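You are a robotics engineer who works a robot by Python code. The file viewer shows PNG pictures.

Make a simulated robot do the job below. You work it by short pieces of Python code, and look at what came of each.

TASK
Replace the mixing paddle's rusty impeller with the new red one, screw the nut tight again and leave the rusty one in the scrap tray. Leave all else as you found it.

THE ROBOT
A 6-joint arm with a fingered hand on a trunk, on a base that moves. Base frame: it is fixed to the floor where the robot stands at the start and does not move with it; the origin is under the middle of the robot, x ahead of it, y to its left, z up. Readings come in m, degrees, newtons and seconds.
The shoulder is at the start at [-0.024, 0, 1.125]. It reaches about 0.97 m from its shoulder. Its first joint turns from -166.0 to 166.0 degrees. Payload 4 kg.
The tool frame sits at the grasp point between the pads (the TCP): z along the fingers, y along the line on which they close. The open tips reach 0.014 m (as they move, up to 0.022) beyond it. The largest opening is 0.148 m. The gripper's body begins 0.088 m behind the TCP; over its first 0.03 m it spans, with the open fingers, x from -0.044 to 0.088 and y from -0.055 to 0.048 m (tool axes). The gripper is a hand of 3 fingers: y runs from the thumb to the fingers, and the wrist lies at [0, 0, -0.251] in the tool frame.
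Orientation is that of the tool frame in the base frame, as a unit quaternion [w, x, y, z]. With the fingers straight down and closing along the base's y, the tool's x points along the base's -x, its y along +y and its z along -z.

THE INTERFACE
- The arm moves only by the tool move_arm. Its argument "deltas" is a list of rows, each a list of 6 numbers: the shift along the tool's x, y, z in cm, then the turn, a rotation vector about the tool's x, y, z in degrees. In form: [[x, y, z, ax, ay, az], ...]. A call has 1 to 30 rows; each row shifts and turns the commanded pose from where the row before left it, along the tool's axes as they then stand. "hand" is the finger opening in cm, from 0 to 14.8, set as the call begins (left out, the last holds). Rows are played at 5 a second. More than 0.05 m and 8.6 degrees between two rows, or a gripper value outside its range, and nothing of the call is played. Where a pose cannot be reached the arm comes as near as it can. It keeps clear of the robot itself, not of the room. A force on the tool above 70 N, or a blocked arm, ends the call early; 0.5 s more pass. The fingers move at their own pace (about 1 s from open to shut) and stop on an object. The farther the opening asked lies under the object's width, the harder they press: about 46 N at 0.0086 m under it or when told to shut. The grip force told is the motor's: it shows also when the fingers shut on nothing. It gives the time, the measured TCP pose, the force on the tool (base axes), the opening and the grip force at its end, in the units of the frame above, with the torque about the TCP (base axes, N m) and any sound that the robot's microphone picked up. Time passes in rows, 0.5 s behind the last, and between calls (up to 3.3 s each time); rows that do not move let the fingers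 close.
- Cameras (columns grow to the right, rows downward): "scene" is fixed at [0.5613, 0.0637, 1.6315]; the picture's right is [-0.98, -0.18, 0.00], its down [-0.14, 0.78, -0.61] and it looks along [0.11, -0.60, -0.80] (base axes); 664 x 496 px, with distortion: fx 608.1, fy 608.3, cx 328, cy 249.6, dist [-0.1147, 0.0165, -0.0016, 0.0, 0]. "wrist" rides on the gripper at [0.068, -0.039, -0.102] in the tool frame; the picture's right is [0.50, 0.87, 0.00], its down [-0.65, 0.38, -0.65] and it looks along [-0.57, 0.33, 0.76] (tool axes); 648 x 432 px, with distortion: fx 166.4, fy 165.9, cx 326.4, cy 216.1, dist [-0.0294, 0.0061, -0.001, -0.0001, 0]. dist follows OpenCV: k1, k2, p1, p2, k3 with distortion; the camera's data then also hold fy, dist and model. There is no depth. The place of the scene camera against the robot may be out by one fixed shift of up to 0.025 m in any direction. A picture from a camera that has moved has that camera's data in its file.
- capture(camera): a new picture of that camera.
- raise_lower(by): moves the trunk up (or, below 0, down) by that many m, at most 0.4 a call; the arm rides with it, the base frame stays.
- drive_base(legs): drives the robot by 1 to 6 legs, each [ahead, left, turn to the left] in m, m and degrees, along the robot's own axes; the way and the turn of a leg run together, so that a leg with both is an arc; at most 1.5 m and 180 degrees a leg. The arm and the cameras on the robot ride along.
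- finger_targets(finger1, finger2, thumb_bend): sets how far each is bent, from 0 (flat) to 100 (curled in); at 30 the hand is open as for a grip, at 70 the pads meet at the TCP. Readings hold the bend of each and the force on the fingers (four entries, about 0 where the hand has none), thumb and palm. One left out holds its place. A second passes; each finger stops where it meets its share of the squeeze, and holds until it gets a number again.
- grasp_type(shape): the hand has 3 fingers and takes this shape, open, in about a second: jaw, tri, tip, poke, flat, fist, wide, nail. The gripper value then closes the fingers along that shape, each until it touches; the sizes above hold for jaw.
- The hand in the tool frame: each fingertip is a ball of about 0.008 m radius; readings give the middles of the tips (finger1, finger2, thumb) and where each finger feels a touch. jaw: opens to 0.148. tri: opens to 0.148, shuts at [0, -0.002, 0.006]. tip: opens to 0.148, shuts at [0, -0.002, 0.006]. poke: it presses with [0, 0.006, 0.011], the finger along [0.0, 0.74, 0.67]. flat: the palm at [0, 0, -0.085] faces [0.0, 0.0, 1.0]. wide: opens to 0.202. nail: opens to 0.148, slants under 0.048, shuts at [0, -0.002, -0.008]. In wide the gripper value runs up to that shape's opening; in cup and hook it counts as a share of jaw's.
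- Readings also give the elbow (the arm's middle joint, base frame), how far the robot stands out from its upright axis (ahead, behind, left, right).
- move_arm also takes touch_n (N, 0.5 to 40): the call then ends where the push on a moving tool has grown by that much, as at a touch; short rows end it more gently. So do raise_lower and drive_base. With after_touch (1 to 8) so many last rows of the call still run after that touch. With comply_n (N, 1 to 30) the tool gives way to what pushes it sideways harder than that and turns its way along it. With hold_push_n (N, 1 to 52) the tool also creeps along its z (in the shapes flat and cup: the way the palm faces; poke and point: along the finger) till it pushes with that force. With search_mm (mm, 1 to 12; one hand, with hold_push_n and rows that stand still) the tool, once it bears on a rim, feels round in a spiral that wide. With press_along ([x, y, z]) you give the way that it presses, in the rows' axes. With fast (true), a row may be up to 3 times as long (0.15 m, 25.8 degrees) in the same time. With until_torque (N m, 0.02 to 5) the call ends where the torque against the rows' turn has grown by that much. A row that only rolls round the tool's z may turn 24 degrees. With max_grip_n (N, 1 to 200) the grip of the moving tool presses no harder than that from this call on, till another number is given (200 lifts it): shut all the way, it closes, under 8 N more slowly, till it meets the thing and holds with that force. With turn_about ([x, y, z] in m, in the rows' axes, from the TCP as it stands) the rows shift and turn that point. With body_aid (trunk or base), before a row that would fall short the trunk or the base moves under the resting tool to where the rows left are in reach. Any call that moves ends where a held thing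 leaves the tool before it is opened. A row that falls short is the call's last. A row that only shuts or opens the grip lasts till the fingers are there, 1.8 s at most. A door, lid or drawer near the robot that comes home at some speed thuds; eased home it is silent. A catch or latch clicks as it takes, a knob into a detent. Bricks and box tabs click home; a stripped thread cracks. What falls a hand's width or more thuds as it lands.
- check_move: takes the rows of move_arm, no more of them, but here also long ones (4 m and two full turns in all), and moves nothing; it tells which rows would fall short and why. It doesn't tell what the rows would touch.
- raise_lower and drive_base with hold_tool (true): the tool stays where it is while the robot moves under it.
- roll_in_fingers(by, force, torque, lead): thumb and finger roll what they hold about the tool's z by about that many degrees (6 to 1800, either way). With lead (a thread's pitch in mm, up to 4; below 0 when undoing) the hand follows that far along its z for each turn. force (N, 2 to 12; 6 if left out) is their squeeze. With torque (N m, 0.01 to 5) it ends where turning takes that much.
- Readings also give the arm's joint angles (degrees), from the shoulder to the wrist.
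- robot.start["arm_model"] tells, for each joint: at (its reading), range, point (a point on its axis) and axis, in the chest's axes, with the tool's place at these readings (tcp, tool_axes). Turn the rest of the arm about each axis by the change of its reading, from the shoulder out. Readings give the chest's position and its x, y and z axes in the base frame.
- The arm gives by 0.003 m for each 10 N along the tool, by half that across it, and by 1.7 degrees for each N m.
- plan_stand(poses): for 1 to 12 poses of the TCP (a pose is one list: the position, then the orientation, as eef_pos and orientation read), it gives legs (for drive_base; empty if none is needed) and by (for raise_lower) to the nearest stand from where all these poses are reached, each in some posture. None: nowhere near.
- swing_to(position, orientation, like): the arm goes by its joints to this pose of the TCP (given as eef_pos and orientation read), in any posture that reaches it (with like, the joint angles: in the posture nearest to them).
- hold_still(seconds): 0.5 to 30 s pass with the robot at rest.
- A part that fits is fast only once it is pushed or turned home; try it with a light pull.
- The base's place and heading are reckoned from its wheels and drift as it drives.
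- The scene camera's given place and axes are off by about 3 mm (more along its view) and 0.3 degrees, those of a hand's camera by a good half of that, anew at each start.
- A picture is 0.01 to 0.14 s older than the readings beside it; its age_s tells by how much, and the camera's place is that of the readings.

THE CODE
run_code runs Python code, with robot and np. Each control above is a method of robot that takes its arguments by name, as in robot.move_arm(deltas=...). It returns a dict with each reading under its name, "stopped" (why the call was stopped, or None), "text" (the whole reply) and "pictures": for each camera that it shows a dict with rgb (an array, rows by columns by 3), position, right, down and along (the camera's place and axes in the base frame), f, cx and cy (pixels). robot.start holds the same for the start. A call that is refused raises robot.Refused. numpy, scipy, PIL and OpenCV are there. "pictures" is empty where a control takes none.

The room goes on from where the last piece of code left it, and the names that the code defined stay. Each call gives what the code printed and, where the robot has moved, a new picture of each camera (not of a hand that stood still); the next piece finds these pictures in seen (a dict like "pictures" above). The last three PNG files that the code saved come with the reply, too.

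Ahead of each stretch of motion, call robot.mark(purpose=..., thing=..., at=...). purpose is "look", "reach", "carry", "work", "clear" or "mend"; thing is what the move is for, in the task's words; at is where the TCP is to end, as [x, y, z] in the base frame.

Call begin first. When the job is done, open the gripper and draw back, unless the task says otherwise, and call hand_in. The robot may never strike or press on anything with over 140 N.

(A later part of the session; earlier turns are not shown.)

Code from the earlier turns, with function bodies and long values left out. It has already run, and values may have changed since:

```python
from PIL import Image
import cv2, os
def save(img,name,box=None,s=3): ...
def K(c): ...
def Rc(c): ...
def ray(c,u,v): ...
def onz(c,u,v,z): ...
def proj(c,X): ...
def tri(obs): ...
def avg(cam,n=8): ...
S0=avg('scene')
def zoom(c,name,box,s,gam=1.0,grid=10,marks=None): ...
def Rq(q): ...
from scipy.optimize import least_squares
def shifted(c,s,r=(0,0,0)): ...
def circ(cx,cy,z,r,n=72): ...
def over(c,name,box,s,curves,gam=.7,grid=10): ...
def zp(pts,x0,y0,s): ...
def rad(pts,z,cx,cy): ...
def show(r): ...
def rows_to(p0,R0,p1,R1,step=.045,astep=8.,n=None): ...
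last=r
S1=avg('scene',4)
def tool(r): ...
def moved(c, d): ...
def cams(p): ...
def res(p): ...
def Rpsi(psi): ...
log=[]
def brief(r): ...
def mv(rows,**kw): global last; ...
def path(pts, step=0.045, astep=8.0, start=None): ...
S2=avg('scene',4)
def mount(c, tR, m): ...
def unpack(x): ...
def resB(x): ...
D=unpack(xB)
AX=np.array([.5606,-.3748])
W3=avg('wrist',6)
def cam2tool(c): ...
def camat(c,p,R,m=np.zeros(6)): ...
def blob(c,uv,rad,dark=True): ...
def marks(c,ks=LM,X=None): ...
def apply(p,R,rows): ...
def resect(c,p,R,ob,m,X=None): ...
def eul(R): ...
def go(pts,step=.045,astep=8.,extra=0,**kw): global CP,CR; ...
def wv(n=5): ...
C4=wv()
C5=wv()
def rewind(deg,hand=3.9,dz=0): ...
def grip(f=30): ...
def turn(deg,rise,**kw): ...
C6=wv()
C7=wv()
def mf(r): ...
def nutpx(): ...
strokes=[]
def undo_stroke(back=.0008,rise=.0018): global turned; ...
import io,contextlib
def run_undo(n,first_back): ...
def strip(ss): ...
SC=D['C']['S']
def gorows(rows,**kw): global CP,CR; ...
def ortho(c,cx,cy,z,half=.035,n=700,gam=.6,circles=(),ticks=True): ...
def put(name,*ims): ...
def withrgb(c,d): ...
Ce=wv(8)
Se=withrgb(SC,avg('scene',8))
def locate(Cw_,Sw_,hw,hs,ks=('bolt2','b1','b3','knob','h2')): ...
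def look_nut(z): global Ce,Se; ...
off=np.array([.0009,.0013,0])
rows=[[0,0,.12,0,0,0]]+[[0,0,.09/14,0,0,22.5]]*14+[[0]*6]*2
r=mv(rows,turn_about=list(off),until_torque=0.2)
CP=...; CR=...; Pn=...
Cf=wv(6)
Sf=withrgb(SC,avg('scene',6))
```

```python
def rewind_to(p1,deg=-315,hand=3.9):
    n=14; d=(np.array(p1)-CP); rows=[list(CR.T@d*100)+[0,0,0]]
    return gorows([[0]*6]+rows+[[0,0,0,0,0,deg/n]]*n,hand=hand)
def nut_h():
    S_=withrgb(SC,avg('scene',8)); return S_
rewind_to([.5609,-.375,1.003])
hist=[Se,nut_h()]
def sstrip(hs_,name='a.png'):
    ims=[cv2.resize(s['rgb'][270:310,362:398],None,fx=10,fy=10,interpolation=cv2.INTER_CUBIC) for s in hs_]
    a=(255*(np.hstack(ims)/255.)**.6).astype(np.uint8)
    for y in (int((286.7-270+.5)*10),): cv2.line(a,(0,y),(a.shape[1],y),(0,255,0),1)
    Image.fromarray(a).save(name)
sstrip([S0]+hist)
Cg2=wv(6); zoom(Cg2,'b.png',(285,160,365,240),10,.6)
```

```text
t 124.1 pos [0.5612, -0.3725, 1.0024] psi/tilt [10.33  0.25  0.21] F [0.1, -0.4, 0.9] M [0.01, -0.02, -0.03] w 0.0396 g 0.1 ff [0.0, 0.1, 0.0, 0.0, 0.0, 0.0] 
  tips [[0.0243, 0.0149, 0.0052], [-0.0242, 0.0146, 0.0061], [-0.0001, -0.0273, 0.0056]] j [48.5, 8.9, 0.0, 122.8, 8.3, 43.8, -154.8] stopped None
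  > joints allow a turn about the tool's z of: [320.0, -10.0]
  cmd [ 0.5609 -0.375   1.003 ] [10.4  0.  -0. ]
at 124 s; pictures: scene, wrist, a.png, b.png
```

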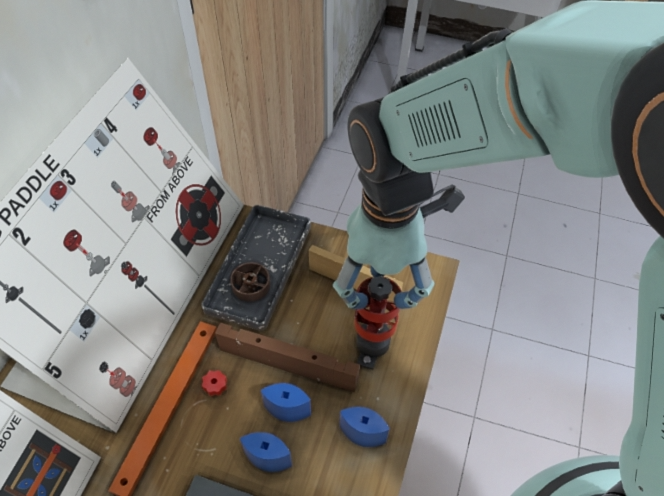

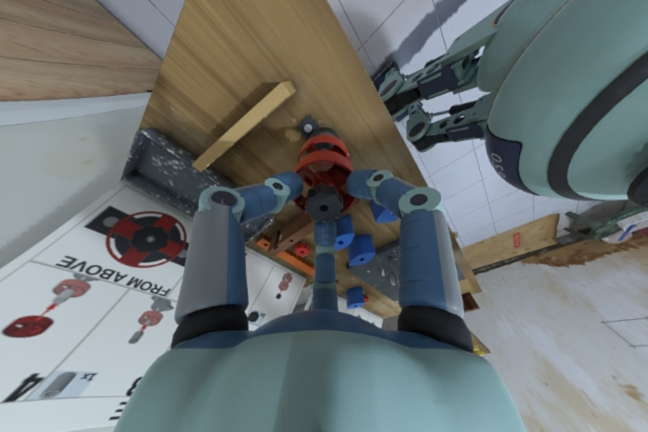

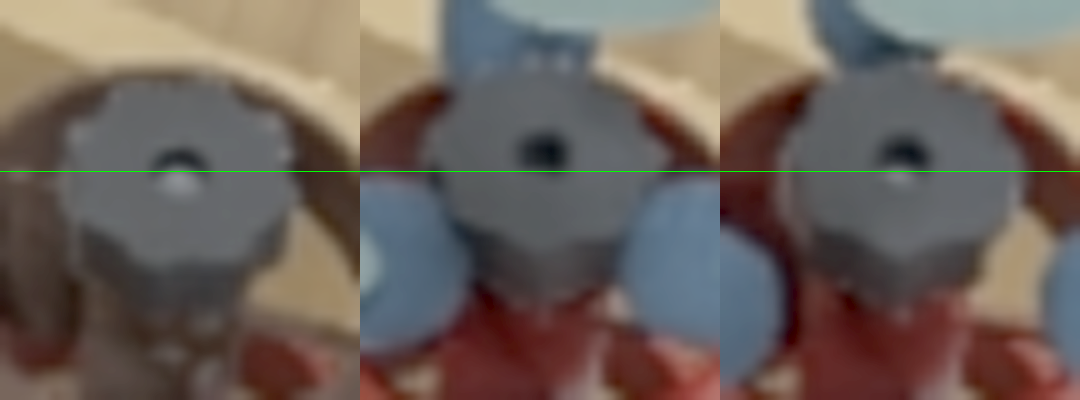

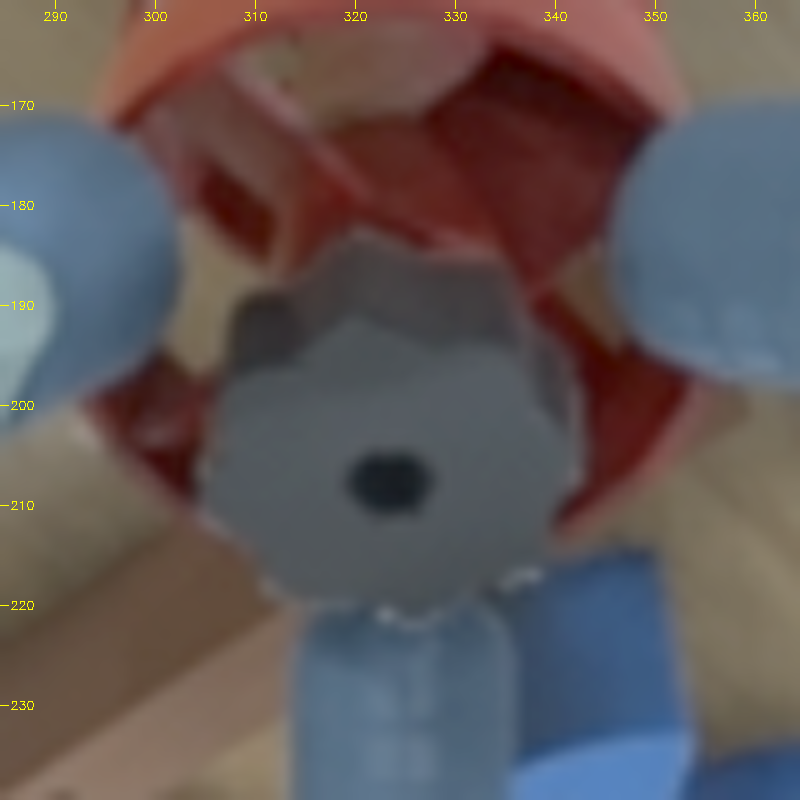

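```python
done=315
CPxy=[.5609,-.3755]
for i in range(3):
    buf=io.StringIO()
    with contextlib.redirect_stdout(buf):
        if i>0: rewind_to([*CPxy,CP[2]+.0005]); hist.append(nut_h())
        g=grip(14)
        r=turn(315,-.0014,until_torque=0.15)
    done+=315
    print(done,CP.round(4),eul(CR),mf(g),mf(r),r['moment'],r['width'],r['stopped'],[k+str(r[k]) for k in r if 'sound' in k or 'heard' in k])
    if r['stopped']: break
sstrip([S0]+hist[1:])
Cg2=wv(6); zoom(Cg2,'b.png',(285,160,365,240),10,.6)
```

```text
630 [ 0.5609 -0.375   1.0016] [55.4  0.  -0. ] [-0.24 -0.24  0.21] [0.16 3.13 0.96] [0.0, -0.02, 0.03] 0.0247 None []
945 [ 0.5609 -0.3755  1.0007] [55.4  0.  -0. ] [0.54 0.   0.08] [1.82 4.21 0.38] [0.02, -0.01, 0.04] 0.0264 None []
1260 [ 0.5609 -0.3755  0.9998] [55.4  0.  -0. ] [ 0.54 -0.57  0.14] [ 1.55  2.48 -0.07] [0.05, -0.02, 0.02] 0.0245 None []
at 147 s; pictures: scene, wrist, a.png, b.png
```

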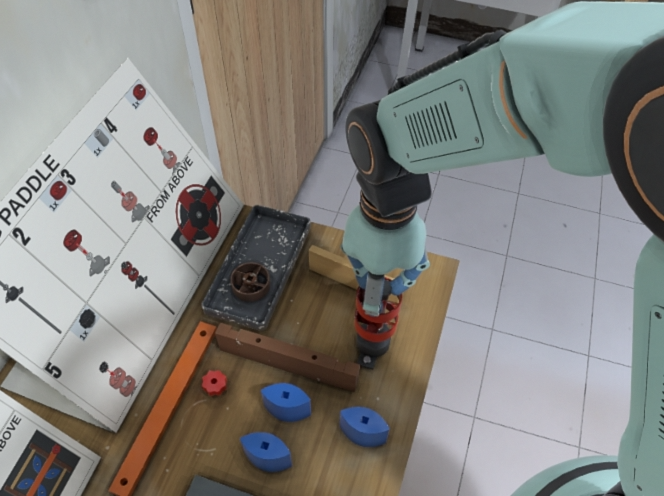

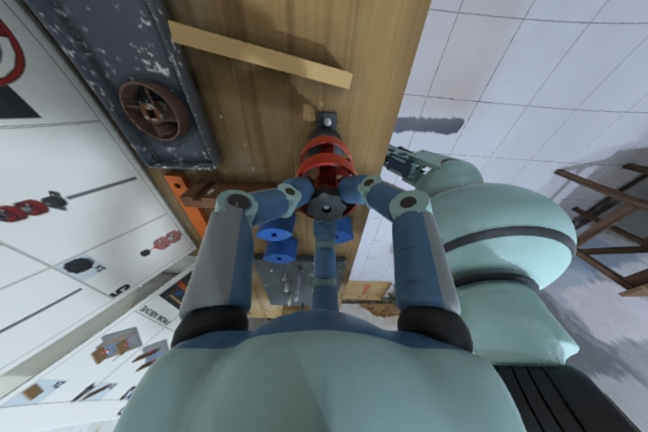

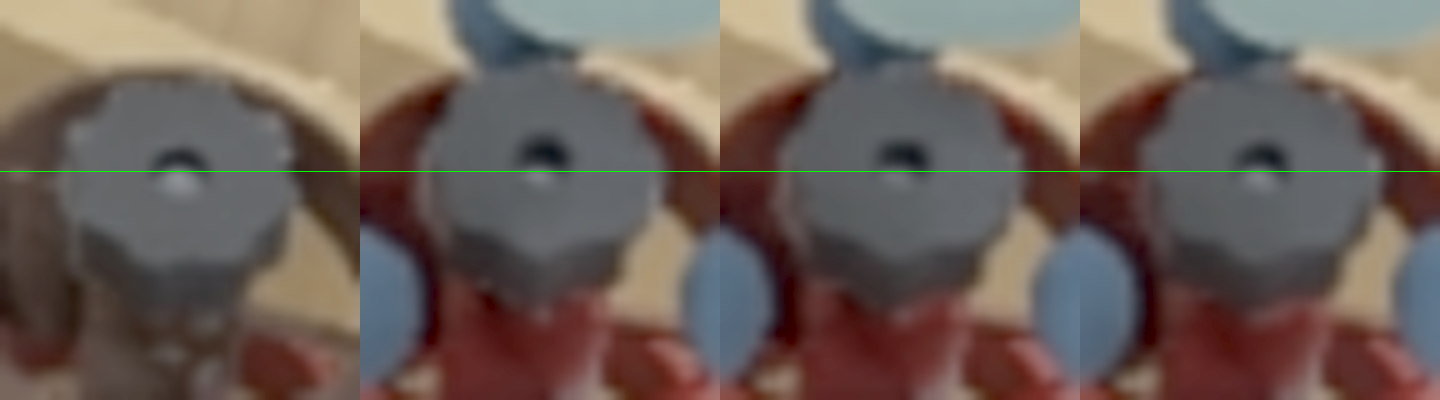

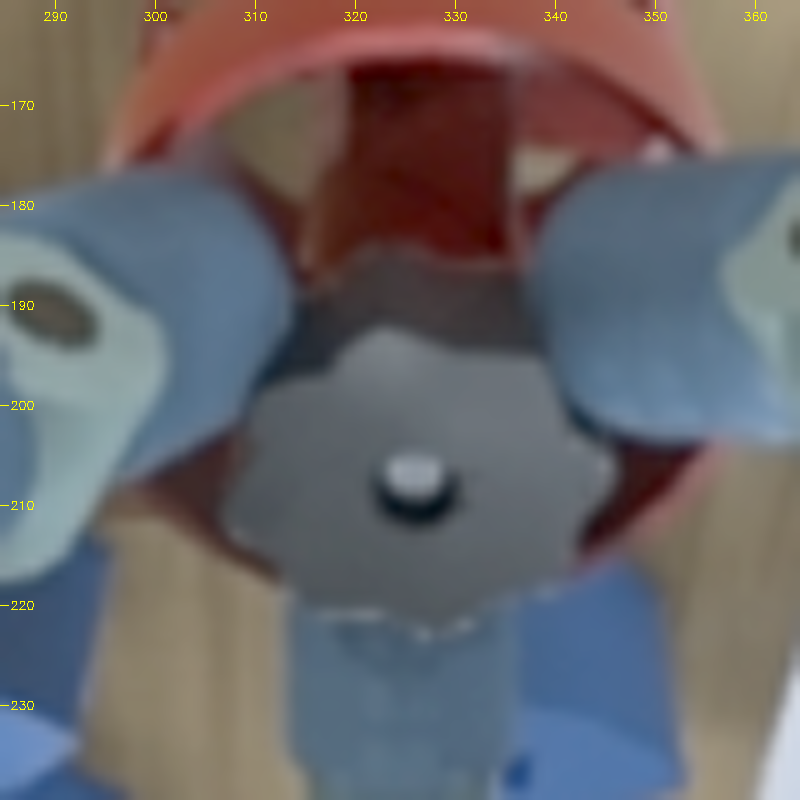

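```python
rewind_to([.5609,-.3752,CP[2]+.0007]); hist.append(nut_h())
g=grip(16)
Cpre=wv(6)
r=gorows([[0,0,.0045,0,0,10.5]]*30,until_torque=0.15)
Ch=wv(6)
sstrip([S0]+hist[2:])
zoom(Cpre,'c.png',(285,160,365,240),10,.6)
zoom(Ch,'b.png',(285,160,365,240),10,.6)
```

```text
t 151.5 pos [0.5602, -0.375, 1.0013] psi/tilt [ 1.044e+01 -1.000e-02 -1.100e-01] F [0.0, 0.4, 0.2] M [0.0, -0.03, -0.01] w 0.04 g 0.1 ff [0.1, 0.0, 0.0, 0.0, 0.1, 0.0] 
  tips [[0.0243, 0.0129, 0.0044], [-0.0246, 0.0146, 0.0057], [0.0003, -0.0279, 0.0049]] j [48.4, 9.1, 0.0, 123.0, 8.3, 43.1, -154.8] stopped None
  > joints allow a turn about the tool's z of: [320.0, -10.0]
  cmd [ 0.5609 -0.3752  1.0005] [10.4  0.  -0. ]
t 153.2 pos [0.5606, -0.3754, 1.0012] psi/tilt [ 1.01e+01 -1.00e-02 -1.10e-01] F [0.6, -0.1, 0.6] M [-0.01, -0.03, 0.0] w 0.0231 g 10.9 ff [10.6, 10.0, 0.1, 0.1, 9.9, 0.1] 
  tips [[0.0166, 0.0099, 0.0061], [-0.0171, 0.0091, 0.0063], [-0.0002, -0.0186, 0.0061]] j [48.4, 9.1, 0.0, 123.0, 8.3, 43.0, -154.6] stopped None
  > mean force: [0.34, -0.11, 0.16]
  > touch: [[0.0133, 0.0082, 0.0065], [-0.0125, 0.0089, 0.0061], [0.0011, -0.0147, 0.0067]]
  > joints allow a turn about the tool's z of: [320.0, -10.0]
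  cmd [ 0.5609 -0.3752  1.0005] [10.4  0.  -0. ]
t 160.0 pos [0.5624, -0.3717, 0.9989] psi/tilt [ 9.665e+01 -7.000e-02  2.500e-01] F [2.1, 3.3, -0.2] M [0.03, 0.02, 0.15] w 0.0233 g 15.7 ff [15.8, 15.0, 0.1, 0.0, 15.4, 0.0] 
  tips [[0.0182, 0.0106, 0.006], [-0.0162, 0.0107, 0.0066], [0.0003, -0.0176, 0.0046]] j [48.3, 9.3, 0.0, 122.9, 8.5, 43.3, 118.8] stopped stopped in row 27: the torque grew by the amount asked; the commanded pose is now the measured one
  > touch: [[0.0135, 0.0089, 0.0053], [-0.0113, 0.0091, 0.0046], [0.0008, -0.0129, 0.0053]]
  > joints allow a turn about the tool's z of: [50.0, -290.0]
  > stopped in row 27: the torque grew by the amount asked; the commanded pose is now the measured one
  (resync)
  cmd [ 0.5624 -0.3717  0.9989] [ 9.665e+01 -7.000e-02  2.500e-01]
at 160 s; pictures: scene, wrist, a.png, c.png, b.png
```

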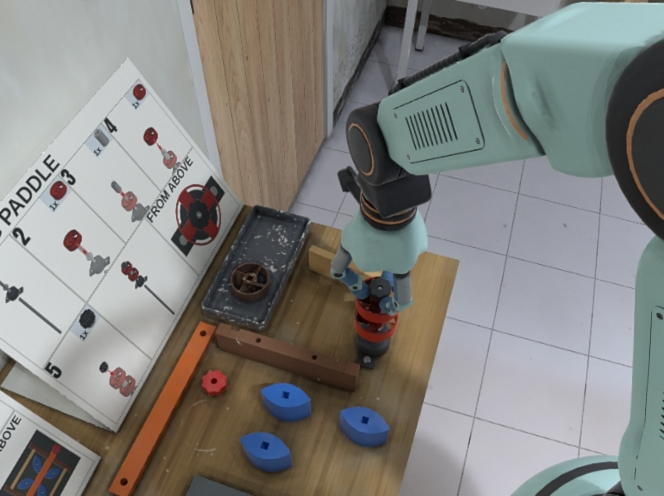

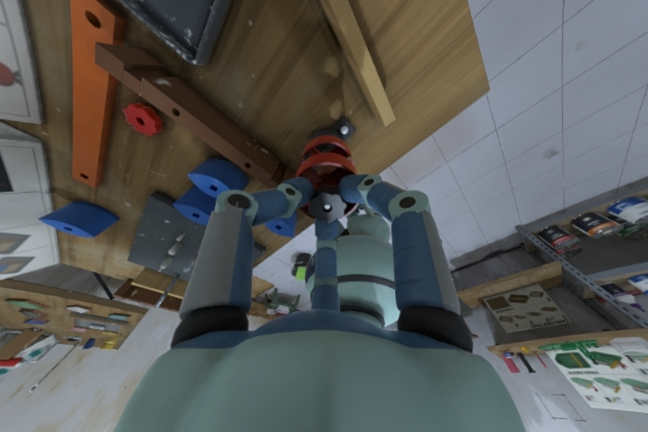

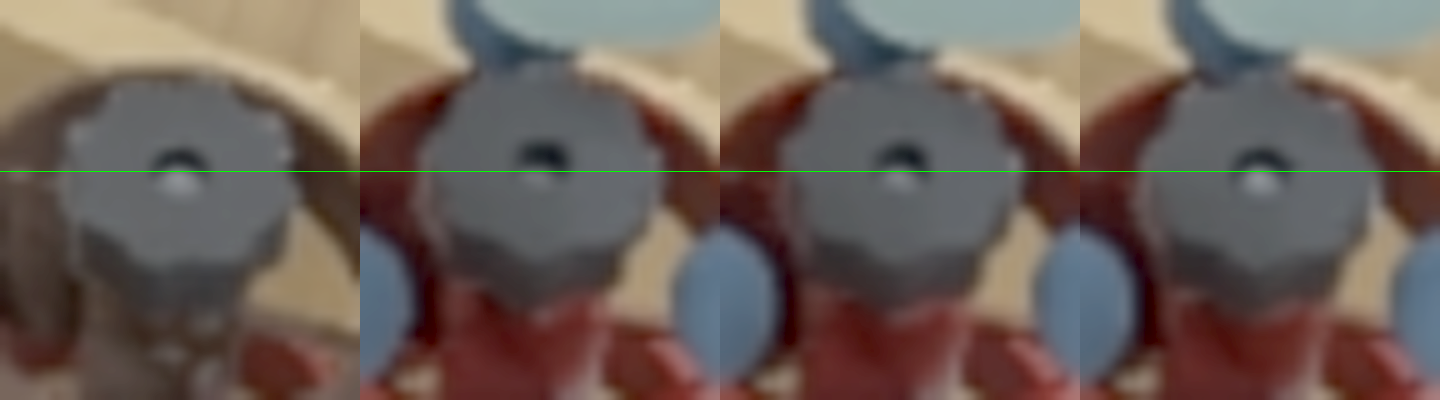

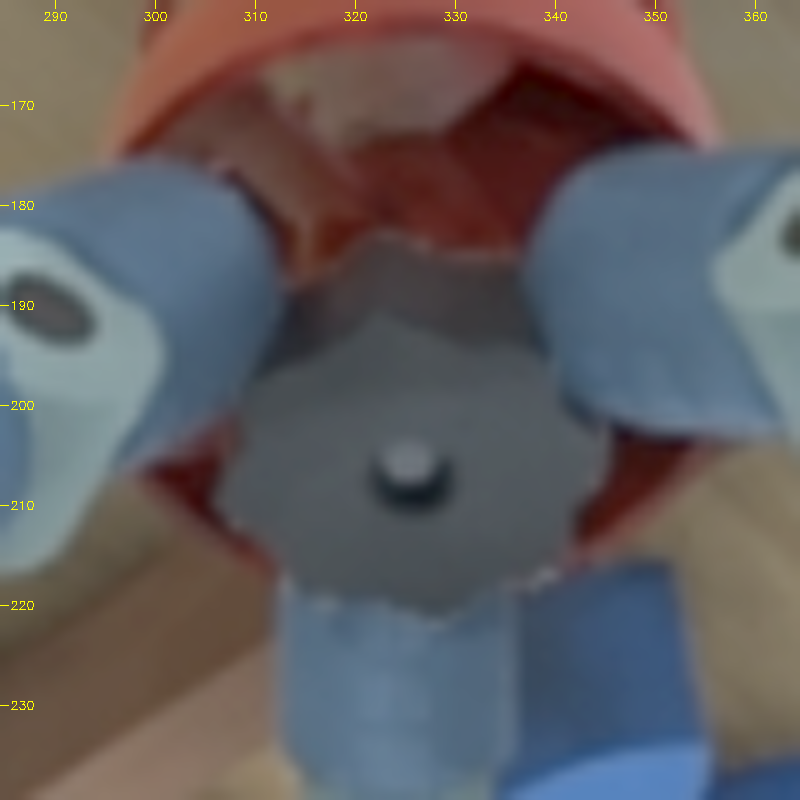

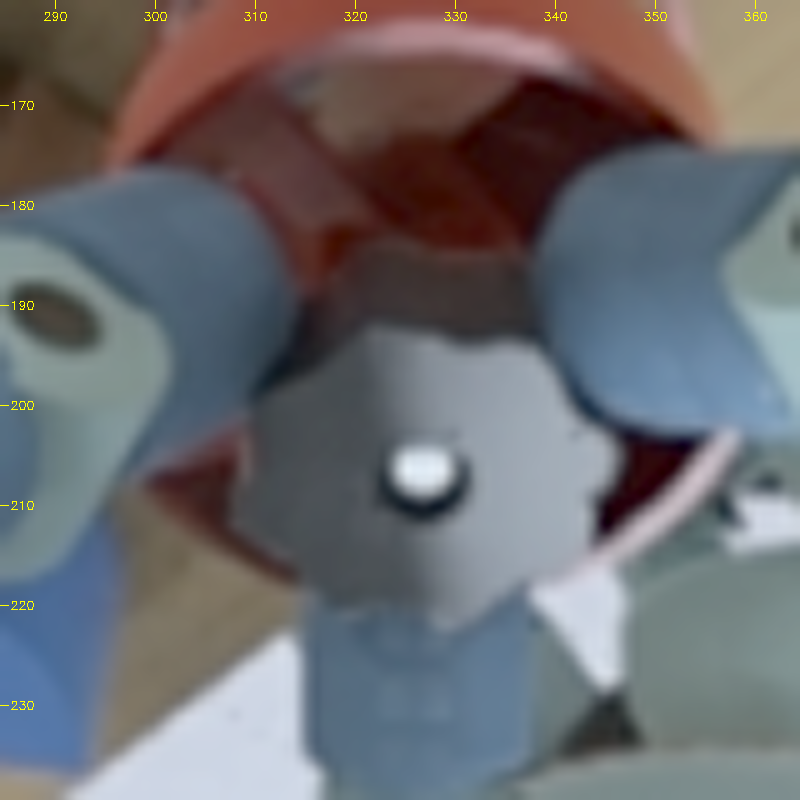

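```python
r=gorows([[0]*6]*2+[[0,0,0,0,0,2.5]]*8+[[0]*6]*2,hand=0,max_grip_n=32,until_torque=0.3)
Ci=wv(6)
def nutortho(c):
    h=onz(c,326.5,207.3,1.0); return ortho(c,h[0],h[1],1.0,half=.02,n=500,circles=(.0148,))
put('a.png',ortho(D['C']['W2'],*AX,1.0008,half=.02,n=500,circles=(.0148,)),nutortho(Ch),nutortho(Ci))
```

```text
t 162.9 pos [0.5626, -0.3733, 0.9981] psi/tilt [77.25  0.14  0.18] F [3.3, -0.4, -0.2] M [-0.02, 0.01, 0.22] w 0.0241 g 32.1 ff [31.4, 27.6, 0.0, 0.0, 28.7, 0.0] 
  tips [[0.0179, 0.0113, 0.0069], [-0.0154, 0.0101, 0.005], [0.0004, -0.016, 0.0046]] j [48.1, 9.4, 0.0, 122.8, 8.2, 43.2, 138.7] stopped None
  > mean force: [3.67, 0.77, 0.07]
  > touch: [[0.0134, 0.0094, 0.0055], [-0.011, 0.0091, 0.0049], [0.0024, -0.0126, 0.0045]]
  > joints allow a turn about the tool's z of: [30.0, -310.0]
  cmd [ 0.5624 -0.3717  0.9989] [ 7.665e+01 -7.000e-02  2.500e-01]
at 163 s; pictures: scene, wrist, a.png
```

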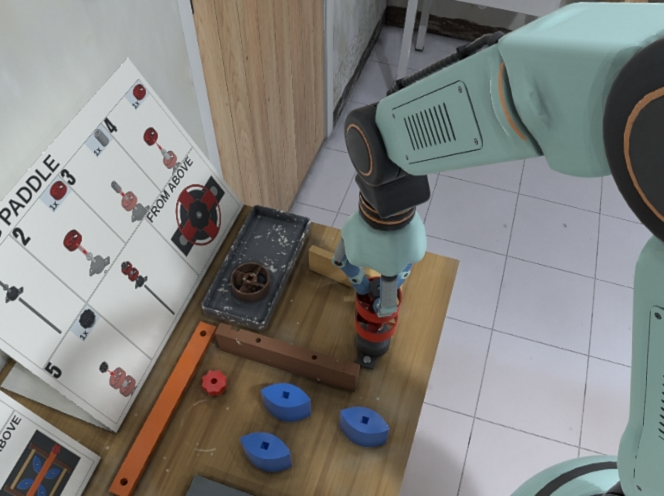

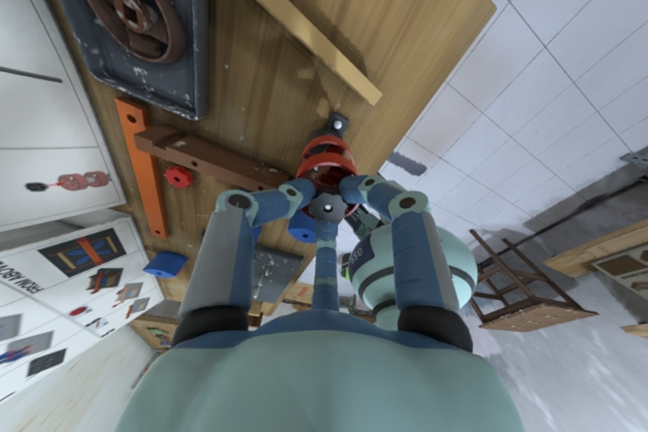

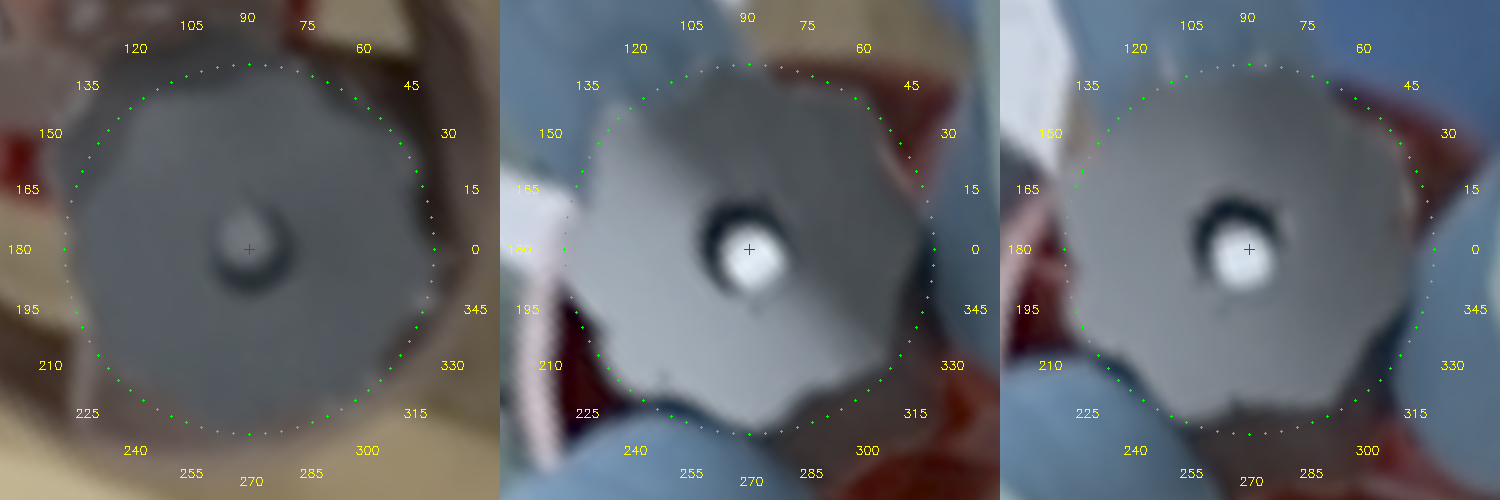

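```python
from scipy.ndimage import gaussian_filter
def gray(c): return c['rgb'].astype(float)@[.299,.587,.114]
SS=8
def fit_hole(ims,box,c0,ra,rb,tip0,tipr,shared_tip=True):
    x0,y0,x1,y1=box; pad=4
    yy,xx=np.mgrid[0:(y1-y0+2*pad)*SS,0:(x1-x0+2*pad)*SS]; U=x0-pad+(xx+.5)/SS-.5; V=y0-pad+(yy+.5)/SS-.5
    def ell(u,v,a,b): return np.clip(.5+(1-np.hypot((U-u)/a,(V-v)/b))*b*SS/1.5,0,1)
    def down(m,s1,k,s2):
        m=m.reshape(m.shape[0]//SS,SS,m.shape[1]//SS,SS).mean((1,3)) if s1 is None else gaussian_filter(m,s1*SS,mode='nearest').reshape(m.shape[0]//SS,SS,m.shape[1]//SS,SS).mean((1,3))
        m=m+k*(m-gaussian_filter(m,s2,mode='nearest')); return m[pad:-pad,pad:-pad].ravel()
    obs=[gray(c)[y0:y1,x0:x1].ravel() for c in ims]
    gy,gx=np.mgrid[y0:y1,x0:x1]; gx=(gx-gx.mean()).ravel();gy=(gy-gy.mean()).ravel()
    n=len(ims)
    def f(q):
        a,b,tr,s1,k=q[:5]; out=[]
        for i in range(n):
            hu,hv=q[7+2*i:9+2*i]; tu,tv=q[5:7]
            H=ell(hu,hv,a,b); T=ell(tu,tv,tr,tr*b/a)*H
            A=np.c_[np.ones_like(gx),gx,gy,down(H,s1,k,1.2),down(T,s1,k,1.2)]
            co=np.linalg.lstsq(A,obs[i],rcond=None)[0]; out.append((A@co-obs[i])/obs[i].mean()*50)
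        return np.concatenate(out)
    q0_=np.r_[ra,rb,tipr,.6,.3,tip0,np.tile(c0,n)]
    s=least_squares(f,q0_,x_scale=.1,diff_step=None,jac='3-point'); return s
ims=[S0,S1,S2,strokes[0][4],strokes[1][4],strokes[2][4]]+hist[1:]
lab=['orig','orig','orig',-730,-1045,-1360,315,630,945,1260]
s=fit_hole(ims,(374,281,386,292),(379.5,286.3),2.9,2.4,(379.3,287.8),2.4)
print(s.x[:7].round(3),np.sqrt(np.mean(s.fun**2)))
for l,uv in zip(lab,s.x[7:].reshape(-1,2)): print(l,uv.round(3))
print('px per mm',proj(SC,[*AX,1.001])-proj(SC,[*AX,1.0]))
```

```text
[  2.658   2.181   2.026   0.666   0.832 379.325 287.89 ] 1.904362309337095
orig [379.501 286.557]
orig [379.603 286.596]
orig [379.587 286.591]
-730 [379.915 285.79 ]
-1045 [379.976 285.403]
-1360 [379.953 285.002]
315 [379.982 285.266]
630 [379.959 285.661]
945 [379.845 285.961]
1260 [379.677 286.466]
px per mm [[ 0.05550235 -0.44775488]]
at 163 s; pictures: none, as the robot has not moved
```

```python
def fit_wrist(ims,c0s,box_r=(8,7)):
    pad=4;data=[]
    for c,c0 in zip(ims,c0s):
        x0,y0=int(round(c0[0]))-box_r[0],int(round(c0[1]))-box_r[1];x1,y1=x0+2*box_r[0]+1,y0+2*box_r[1]+1
        yy,xx=np.mgrid[0:(y1-y0+2*pad)*SS,0:(x1-x0+2*pad)*SS]; U=x0-pad+(xx+.5)/SS-.5; V=y0-pad+(yy+.5)/SS-.5
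        gy,gx=np.mgrid[y0:y1,x0:x1]; data.append((U,V,(gx-gx.mean()).ravel(),(gy-gy.mean()).ravel(),gray(c)[y0:y1,x0:x1].ravel()))
    def down(m,s1,k):
        m=gaussian_filter(m,s1*SS,mode='nearest').reshape(m.shape[0]//SS,SS,m.shape[1]//SS,SS).mean((1,3))
        m=m+k*(m-gaussian_filter(m,1.2,mode='nearest')); return m[pad:-pad,pad:-pad].ravel()
    def f(q):
        a,b,tr,s1,k=q[:5];out=[]
        for i,(U,V,gx,gy,ob) in enumerate(data):
            hu,hv,d=q[5+3*i:8+3*i]
            ell=lambda u,v,a,b: np.clip(.5+(1-np.hypot((U-u)/a,(V-v)/b))*b*SS/1.5,0,1)
            H=ell(hu,hv,a,b);T=ell(hu,hv-d,tr,tr*b/a)*H
            A=np.c_[np.ones_like(gx),gx,gy,gx*gx,down(H,s1,k),down(T,s1,k)]
            co=np.linalg.lstsq(A,ob,rcond=None)[0];out.append((A@co-ob)/ob.mean()*50)
        return np.concatenate(out)
    s=least_squares(f,np.r_[4.2,3.3,3.5,.7,.3,np.concatenate([[*c0,1.5] for c0 in c0s])],x_scale=.1,max_nfev=25);return s
ims=[W3,C4,C5,C6,C7,strokes[0][5],Cg2,Cpre,Ch,Ci]
lab=[0,0,-100,-100,-415,-730,1260,1260,1534,1554]
c0s=[(323.3,205.2),(324.3,206.5),(325.5,206.3),(325,207),(326,206.6),(325.5,207.3),(326,208.2),(325.4,207),(326.8,207.5),(327.5,208)]
s=fit_wrist(ims,c0s);print(s.x[:5].round(3),np.sqrt(np.mean(s.fun**2)))
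for l,uv in zip(lab,s.x[5:].reshape(-1,3)): print(l,uv.round(3))
print('px per mm',proj(C4,[*AX,1.001])-proj(C4,[*AX,1.0]))
tiles=[cv2.resize(cv2.getRectSubPix(c['rgb'],(15,15),(float(uv[0]),float(uv[1]))),None,fx=18,fy=18,interpolation=cv2.INTER_CUBIC) for c,uv in zip(ims,s.x[5:].reshape(-1,3))]
tiles=[np.clip(t/np.median(t)*110,0,255).astype(np.uint8) for t in tiles]
for t,l in zip(tiles,lab): cv2.putText(t,str(l),(5,20),0,.6,(255,255,0),1)
Image.fromarray(np.vstack([np.hstack(tiles[:5]),np.hstack(tiles[5:])])).save('a.png')
```

```text
[4.376 3.567 2.974 0.717 0.22 ] 3.0314089805142674
0 [323.406 205.922   2.075]
0 [324.492 207.632   1.688]
-100 [325.553 207.259   1.987]
-100 [325.239 207.684   1.962]
-415 [325.908 207.131   3.03 ]
-730 [325.21  207.062   3.989]
1260 [326.036 208.713   2.076]
1260 [325.522 207.458   2.196]
1534 [326.749 207.935   1.392]
1554 [327.55  208.233   1.44 ]
px per mm [[-0.00994345  0.79065249]]
at 163 s; pictures: a.png
```

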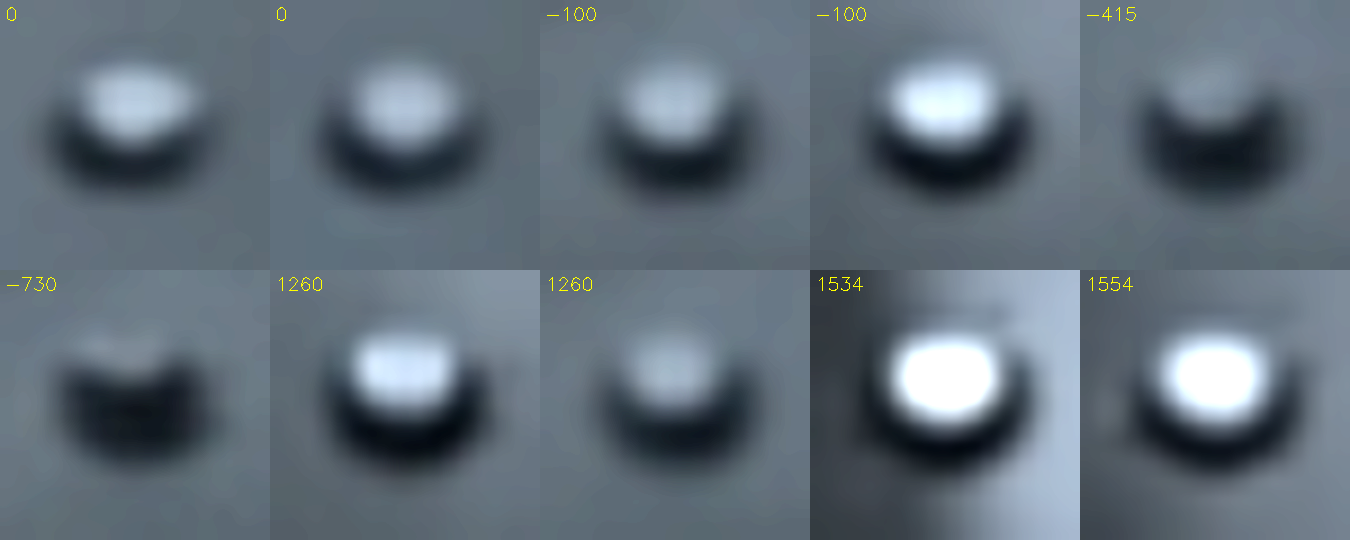

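```python
keys=set()
for r_ in log: keys|=set(r_.keys())
print(keys)
r=gorows([[0,0,0,0,0,2.4]]*10+[[0]*6]*2,until_torque=0.2)
Cj=wv(6)
put('a.png',nutortho(Ch),nutortho(Ci),nutortho(Cj))
```

```text
{'stopped in row 27', 'orientation', 'robot x, y, heading', 'pictures', 'shape', 'time_s', 'ft_force', 'bend', 'stopped', 'touch', 'elbow', 'eef_pos', 'finger forces', 'text', 'trunk travel left (down, up)', 'joint angles', "joints allow a turn about the tool's z of", 'grasp_force', 'stopped in row 10', 'mean force', 'chest position', 'width', 'stopped in row 9', 'stopped in row 6', 'stopped in row 17', 'fingertips', 'chest axes', 'stands out', 'moment'}
t 165.8 pos [0.5637, -0.3746, 0.9987] psi/tilt [5.323e+01 5.000e-02 1.000e-01] F [4.4, -1.2, -0.5] M [-0.04, 0.02, 0.3] w 0.0241 g 32.4 ff [32.0, 27.4, 0.0, 0.1, 30.7, 0.1] 
  tips [[0.0183, 0.0106, 0.0058], [-0.0154, 0.0101, 0.005], [0.0004, -0.016, 0.0046]] j [48.2, 9.4, 0.0, 122.8, 8.3, 43.1, 162.3] stopped None
  > mean force: [5.1, -0.85, -0.08]
  > touch: [[0.0142, 0.0083, 0.0064], [-0.0106, 0.0085, 0.0048], [0.003, -0.0125, 0.0047]]
  > joints allow a turn about the tool's z of: [10.0, -330.0]
  cmd [ 0.5624 -0.3717  0.9989] [52.65 -0.07  0.25]
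at 166 s; pictures: scene, wrist, a.png
```

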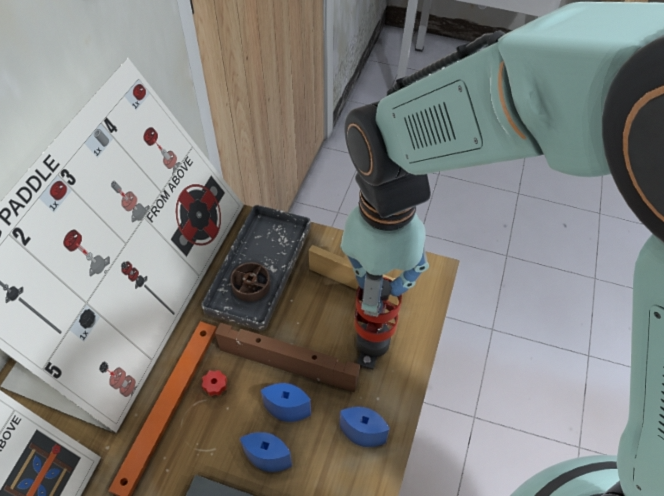

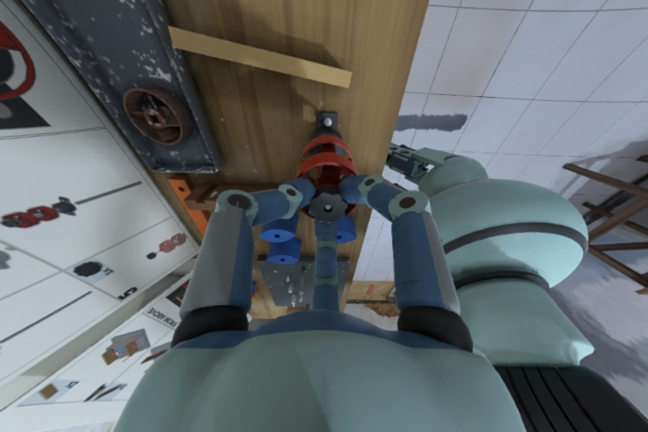

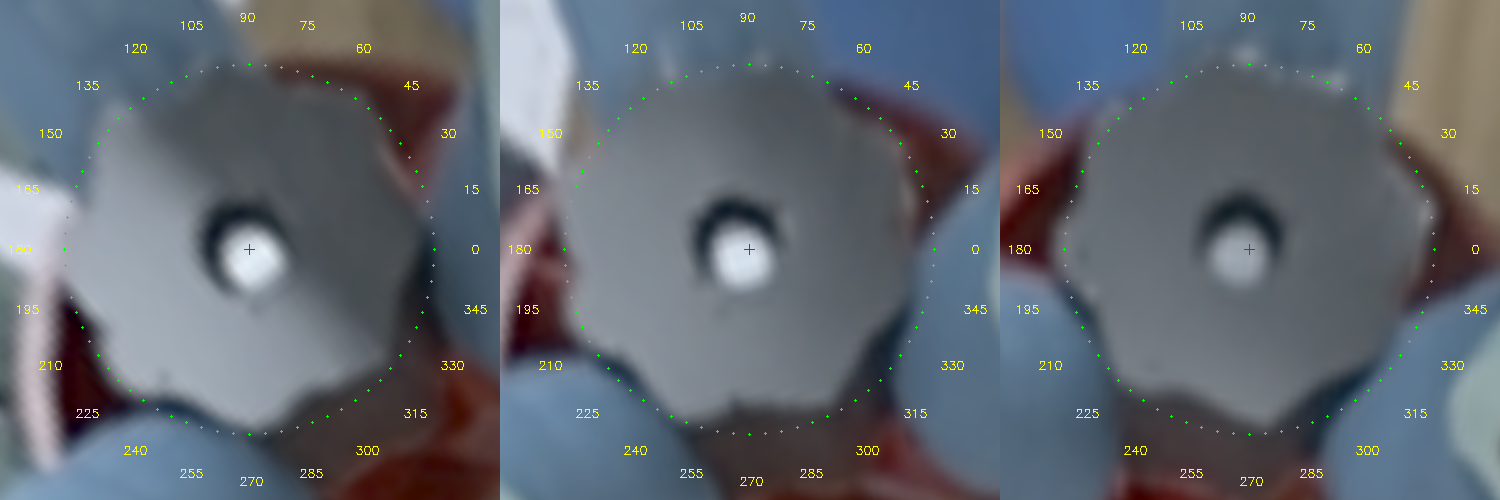

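```python
CP=np.array([.5624,-.3735,.9987])
d=np.array([.5611,-.3749,.9997])-CP
gorows([[0]*6]+[list(CR.T@d*100)+[0,0,0]]+[[0,0,0,0,0,-22.5]]*4,hand=3.9)
g=gorows([[0]*6]*4,hand=0,max_grip_n=42)
Ck0=wv(6)
r=gorows([[0,0,0,0,0,5]]*3+[[0,0,.0007,0,0,2.8]]*24,until_torque=0.5)
Ck=wv(6)
put('a.png',nutortho(Cj),nutortho(Ck0),nutortho(Ck))
```

```text
t 168.9 pos [0.5606, -0.3751, 1.0006] psi/tilt [143.06   0.    -0.  ] F [-0.4, 0.6, -0.5] M [0.02, -0.01, 0.0] w 0.0389 g 0.1 ff [0.1, 0.0, 0.0, 0.1, 0.0, 0.0] 
  tips [[0.0244, 0.014, 0.0065], [-0.0237, 0.0141, 0.0062], [0.0005, -0.0268, 0.0065]] j [48.7, 9.2, 0.0, 122.9, 8.5, 43.3, 72.1] stopped None
  > joints allow a turn about the tool's z of: [100.0, -240.0]
  cmd [ 0.5611 -0.3749  0.9997] [ 1.4265e+02 -7.0000e-02  2.5000e-01]
t 170.8 pos [0.5615, -0.3739, 0.9989] psi/tilt [1.4255e+02 3.0000e-02 2.5000e-01] F [2.2, 0.6, 0.1] M [0.03, 0.04, -0.15] w 0.0263 g 41.8 ff [34.4, 39.6, 0.0, 0.1, 38.0, 0.0] 
  tips [[0.015, 0.0079, 0.0049], [-0.0173, 0.0088, 0.0054], [0.0004, -0.0196, 0.0049]] j [48.6, 9.5, 0.0, 122.8, 8.5, 43.2, 72.6] stopped None
  > mean force: [0.89, 0.23, 0.07]
  > touch: [[0.0105, 0.0069, 0.0048], [-0.0126, 0.0081, 0.0054], [-0.0026, -0.0144, 0.0041]]
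  > joints allow a turn about the tool's z of: [100.0, -240.0]
  cmd [ 0.5611 -0.3749  0.9997] [ 1.4265e+02 -7.0000e-02  2.5000e-01]
t 177.9 pos [0.5619, -0.3913, 1.0062] psi/tilt [60.67 -0.66 -0.68] F [1.5, -42.0, 10.4] M [-0.01, -0.09, 0.09] w 0.0019 g 42.3 ff [0.1, 0.1, 0.1, 0.0, 0.0, 0.1] 
  tips [[0.0029, 0.0031, 0.0031], [-0.0031, -0.0182, -0.0027], [0.0014, -0.001, 0.001]] j [49.5, 9.3, 0.0, 121.5, 8.1, 43.4, 154.0] stopped None
  > joints allow a turn about the tool's z of: [10.0, -320.0]
  cmd [ 0.5611 -0.3749  0.9995] [60.45 -0.07  0.25]
at 178 s; pictures: scene, wrist, a.png
```

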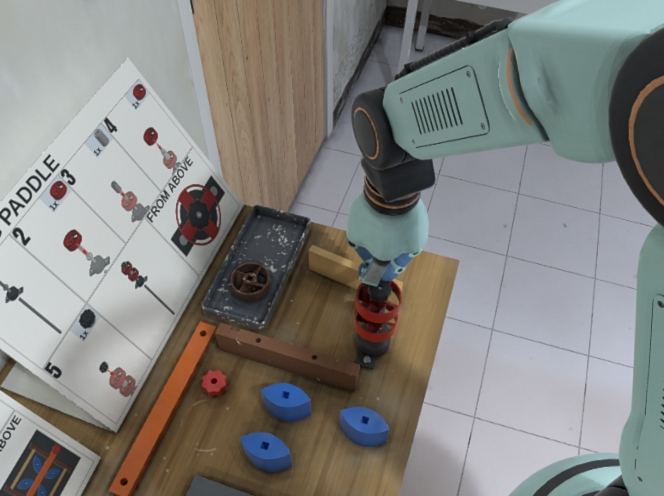

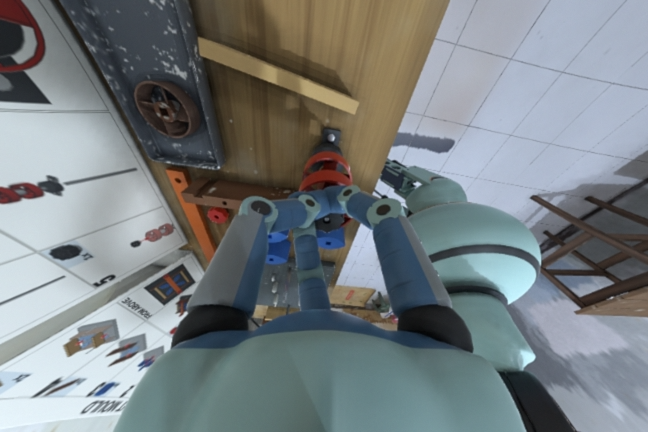

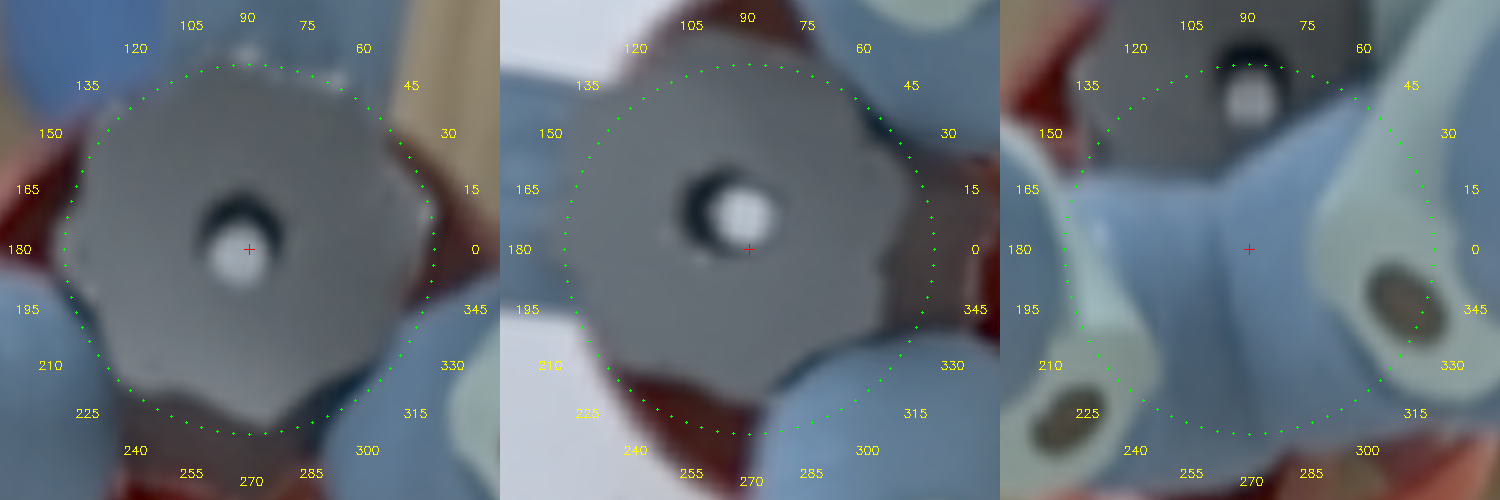

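```python
print(last['text'])
Sk=avg('scene',8)
zoom(Sk,'a.png',(335,235,425,345),9,.6)
zoom(Ck,'b.png',(255,140,400,290),7,.6)
zoom(Ck0,'c.png',(275,150,375,250),9,.6)
```

```text
time_s: 177.9
eef_pos: [0.5619, -0.3913, 1.0062]
orientation: [0.002, -0.505, 0.863, -0.008]
ft_force: [1.5, -42.0, 10.4]
moment: [-0.01, -0.09, 0.09]
width: 0.0019
grasp_force: 42.3
shape: tip
bend: [72.0, 76.0, 72.0]
finger forces: [0.1, 0.1, 0.1, 0.0, 0.0, 0.1]
fingertips: [[0.0029, 0.0031, 0.0031], [-0.0031, -0.0182, -0.0027], [0.0014, -0.001, 0.001]]
joint angles: [49.5, 9.3, 0.0, 121.5, 8.1, 43.4, 154.0]
elbow: [0.4035, -0.1642, 1.4745]
joints allow a turn about the tool's z of: [10.0, -320.0]
trunk travel left (down, up): [-0.275, 0.042]
robot x, y, heading: [0.3143, -0.0909, 0.0]
stands out: [0.303, 0.278, 0.345, 0.408]
chest position: [0.2619, -0.0942, 1.1288]
chest axes: [[0.9912, -0.003, -0.132], [0.0037, 1.0, 0.0046], [0.132, -0.005, 0.9912]]
at 178 s; pictures: a.png, b.png, c.png
```

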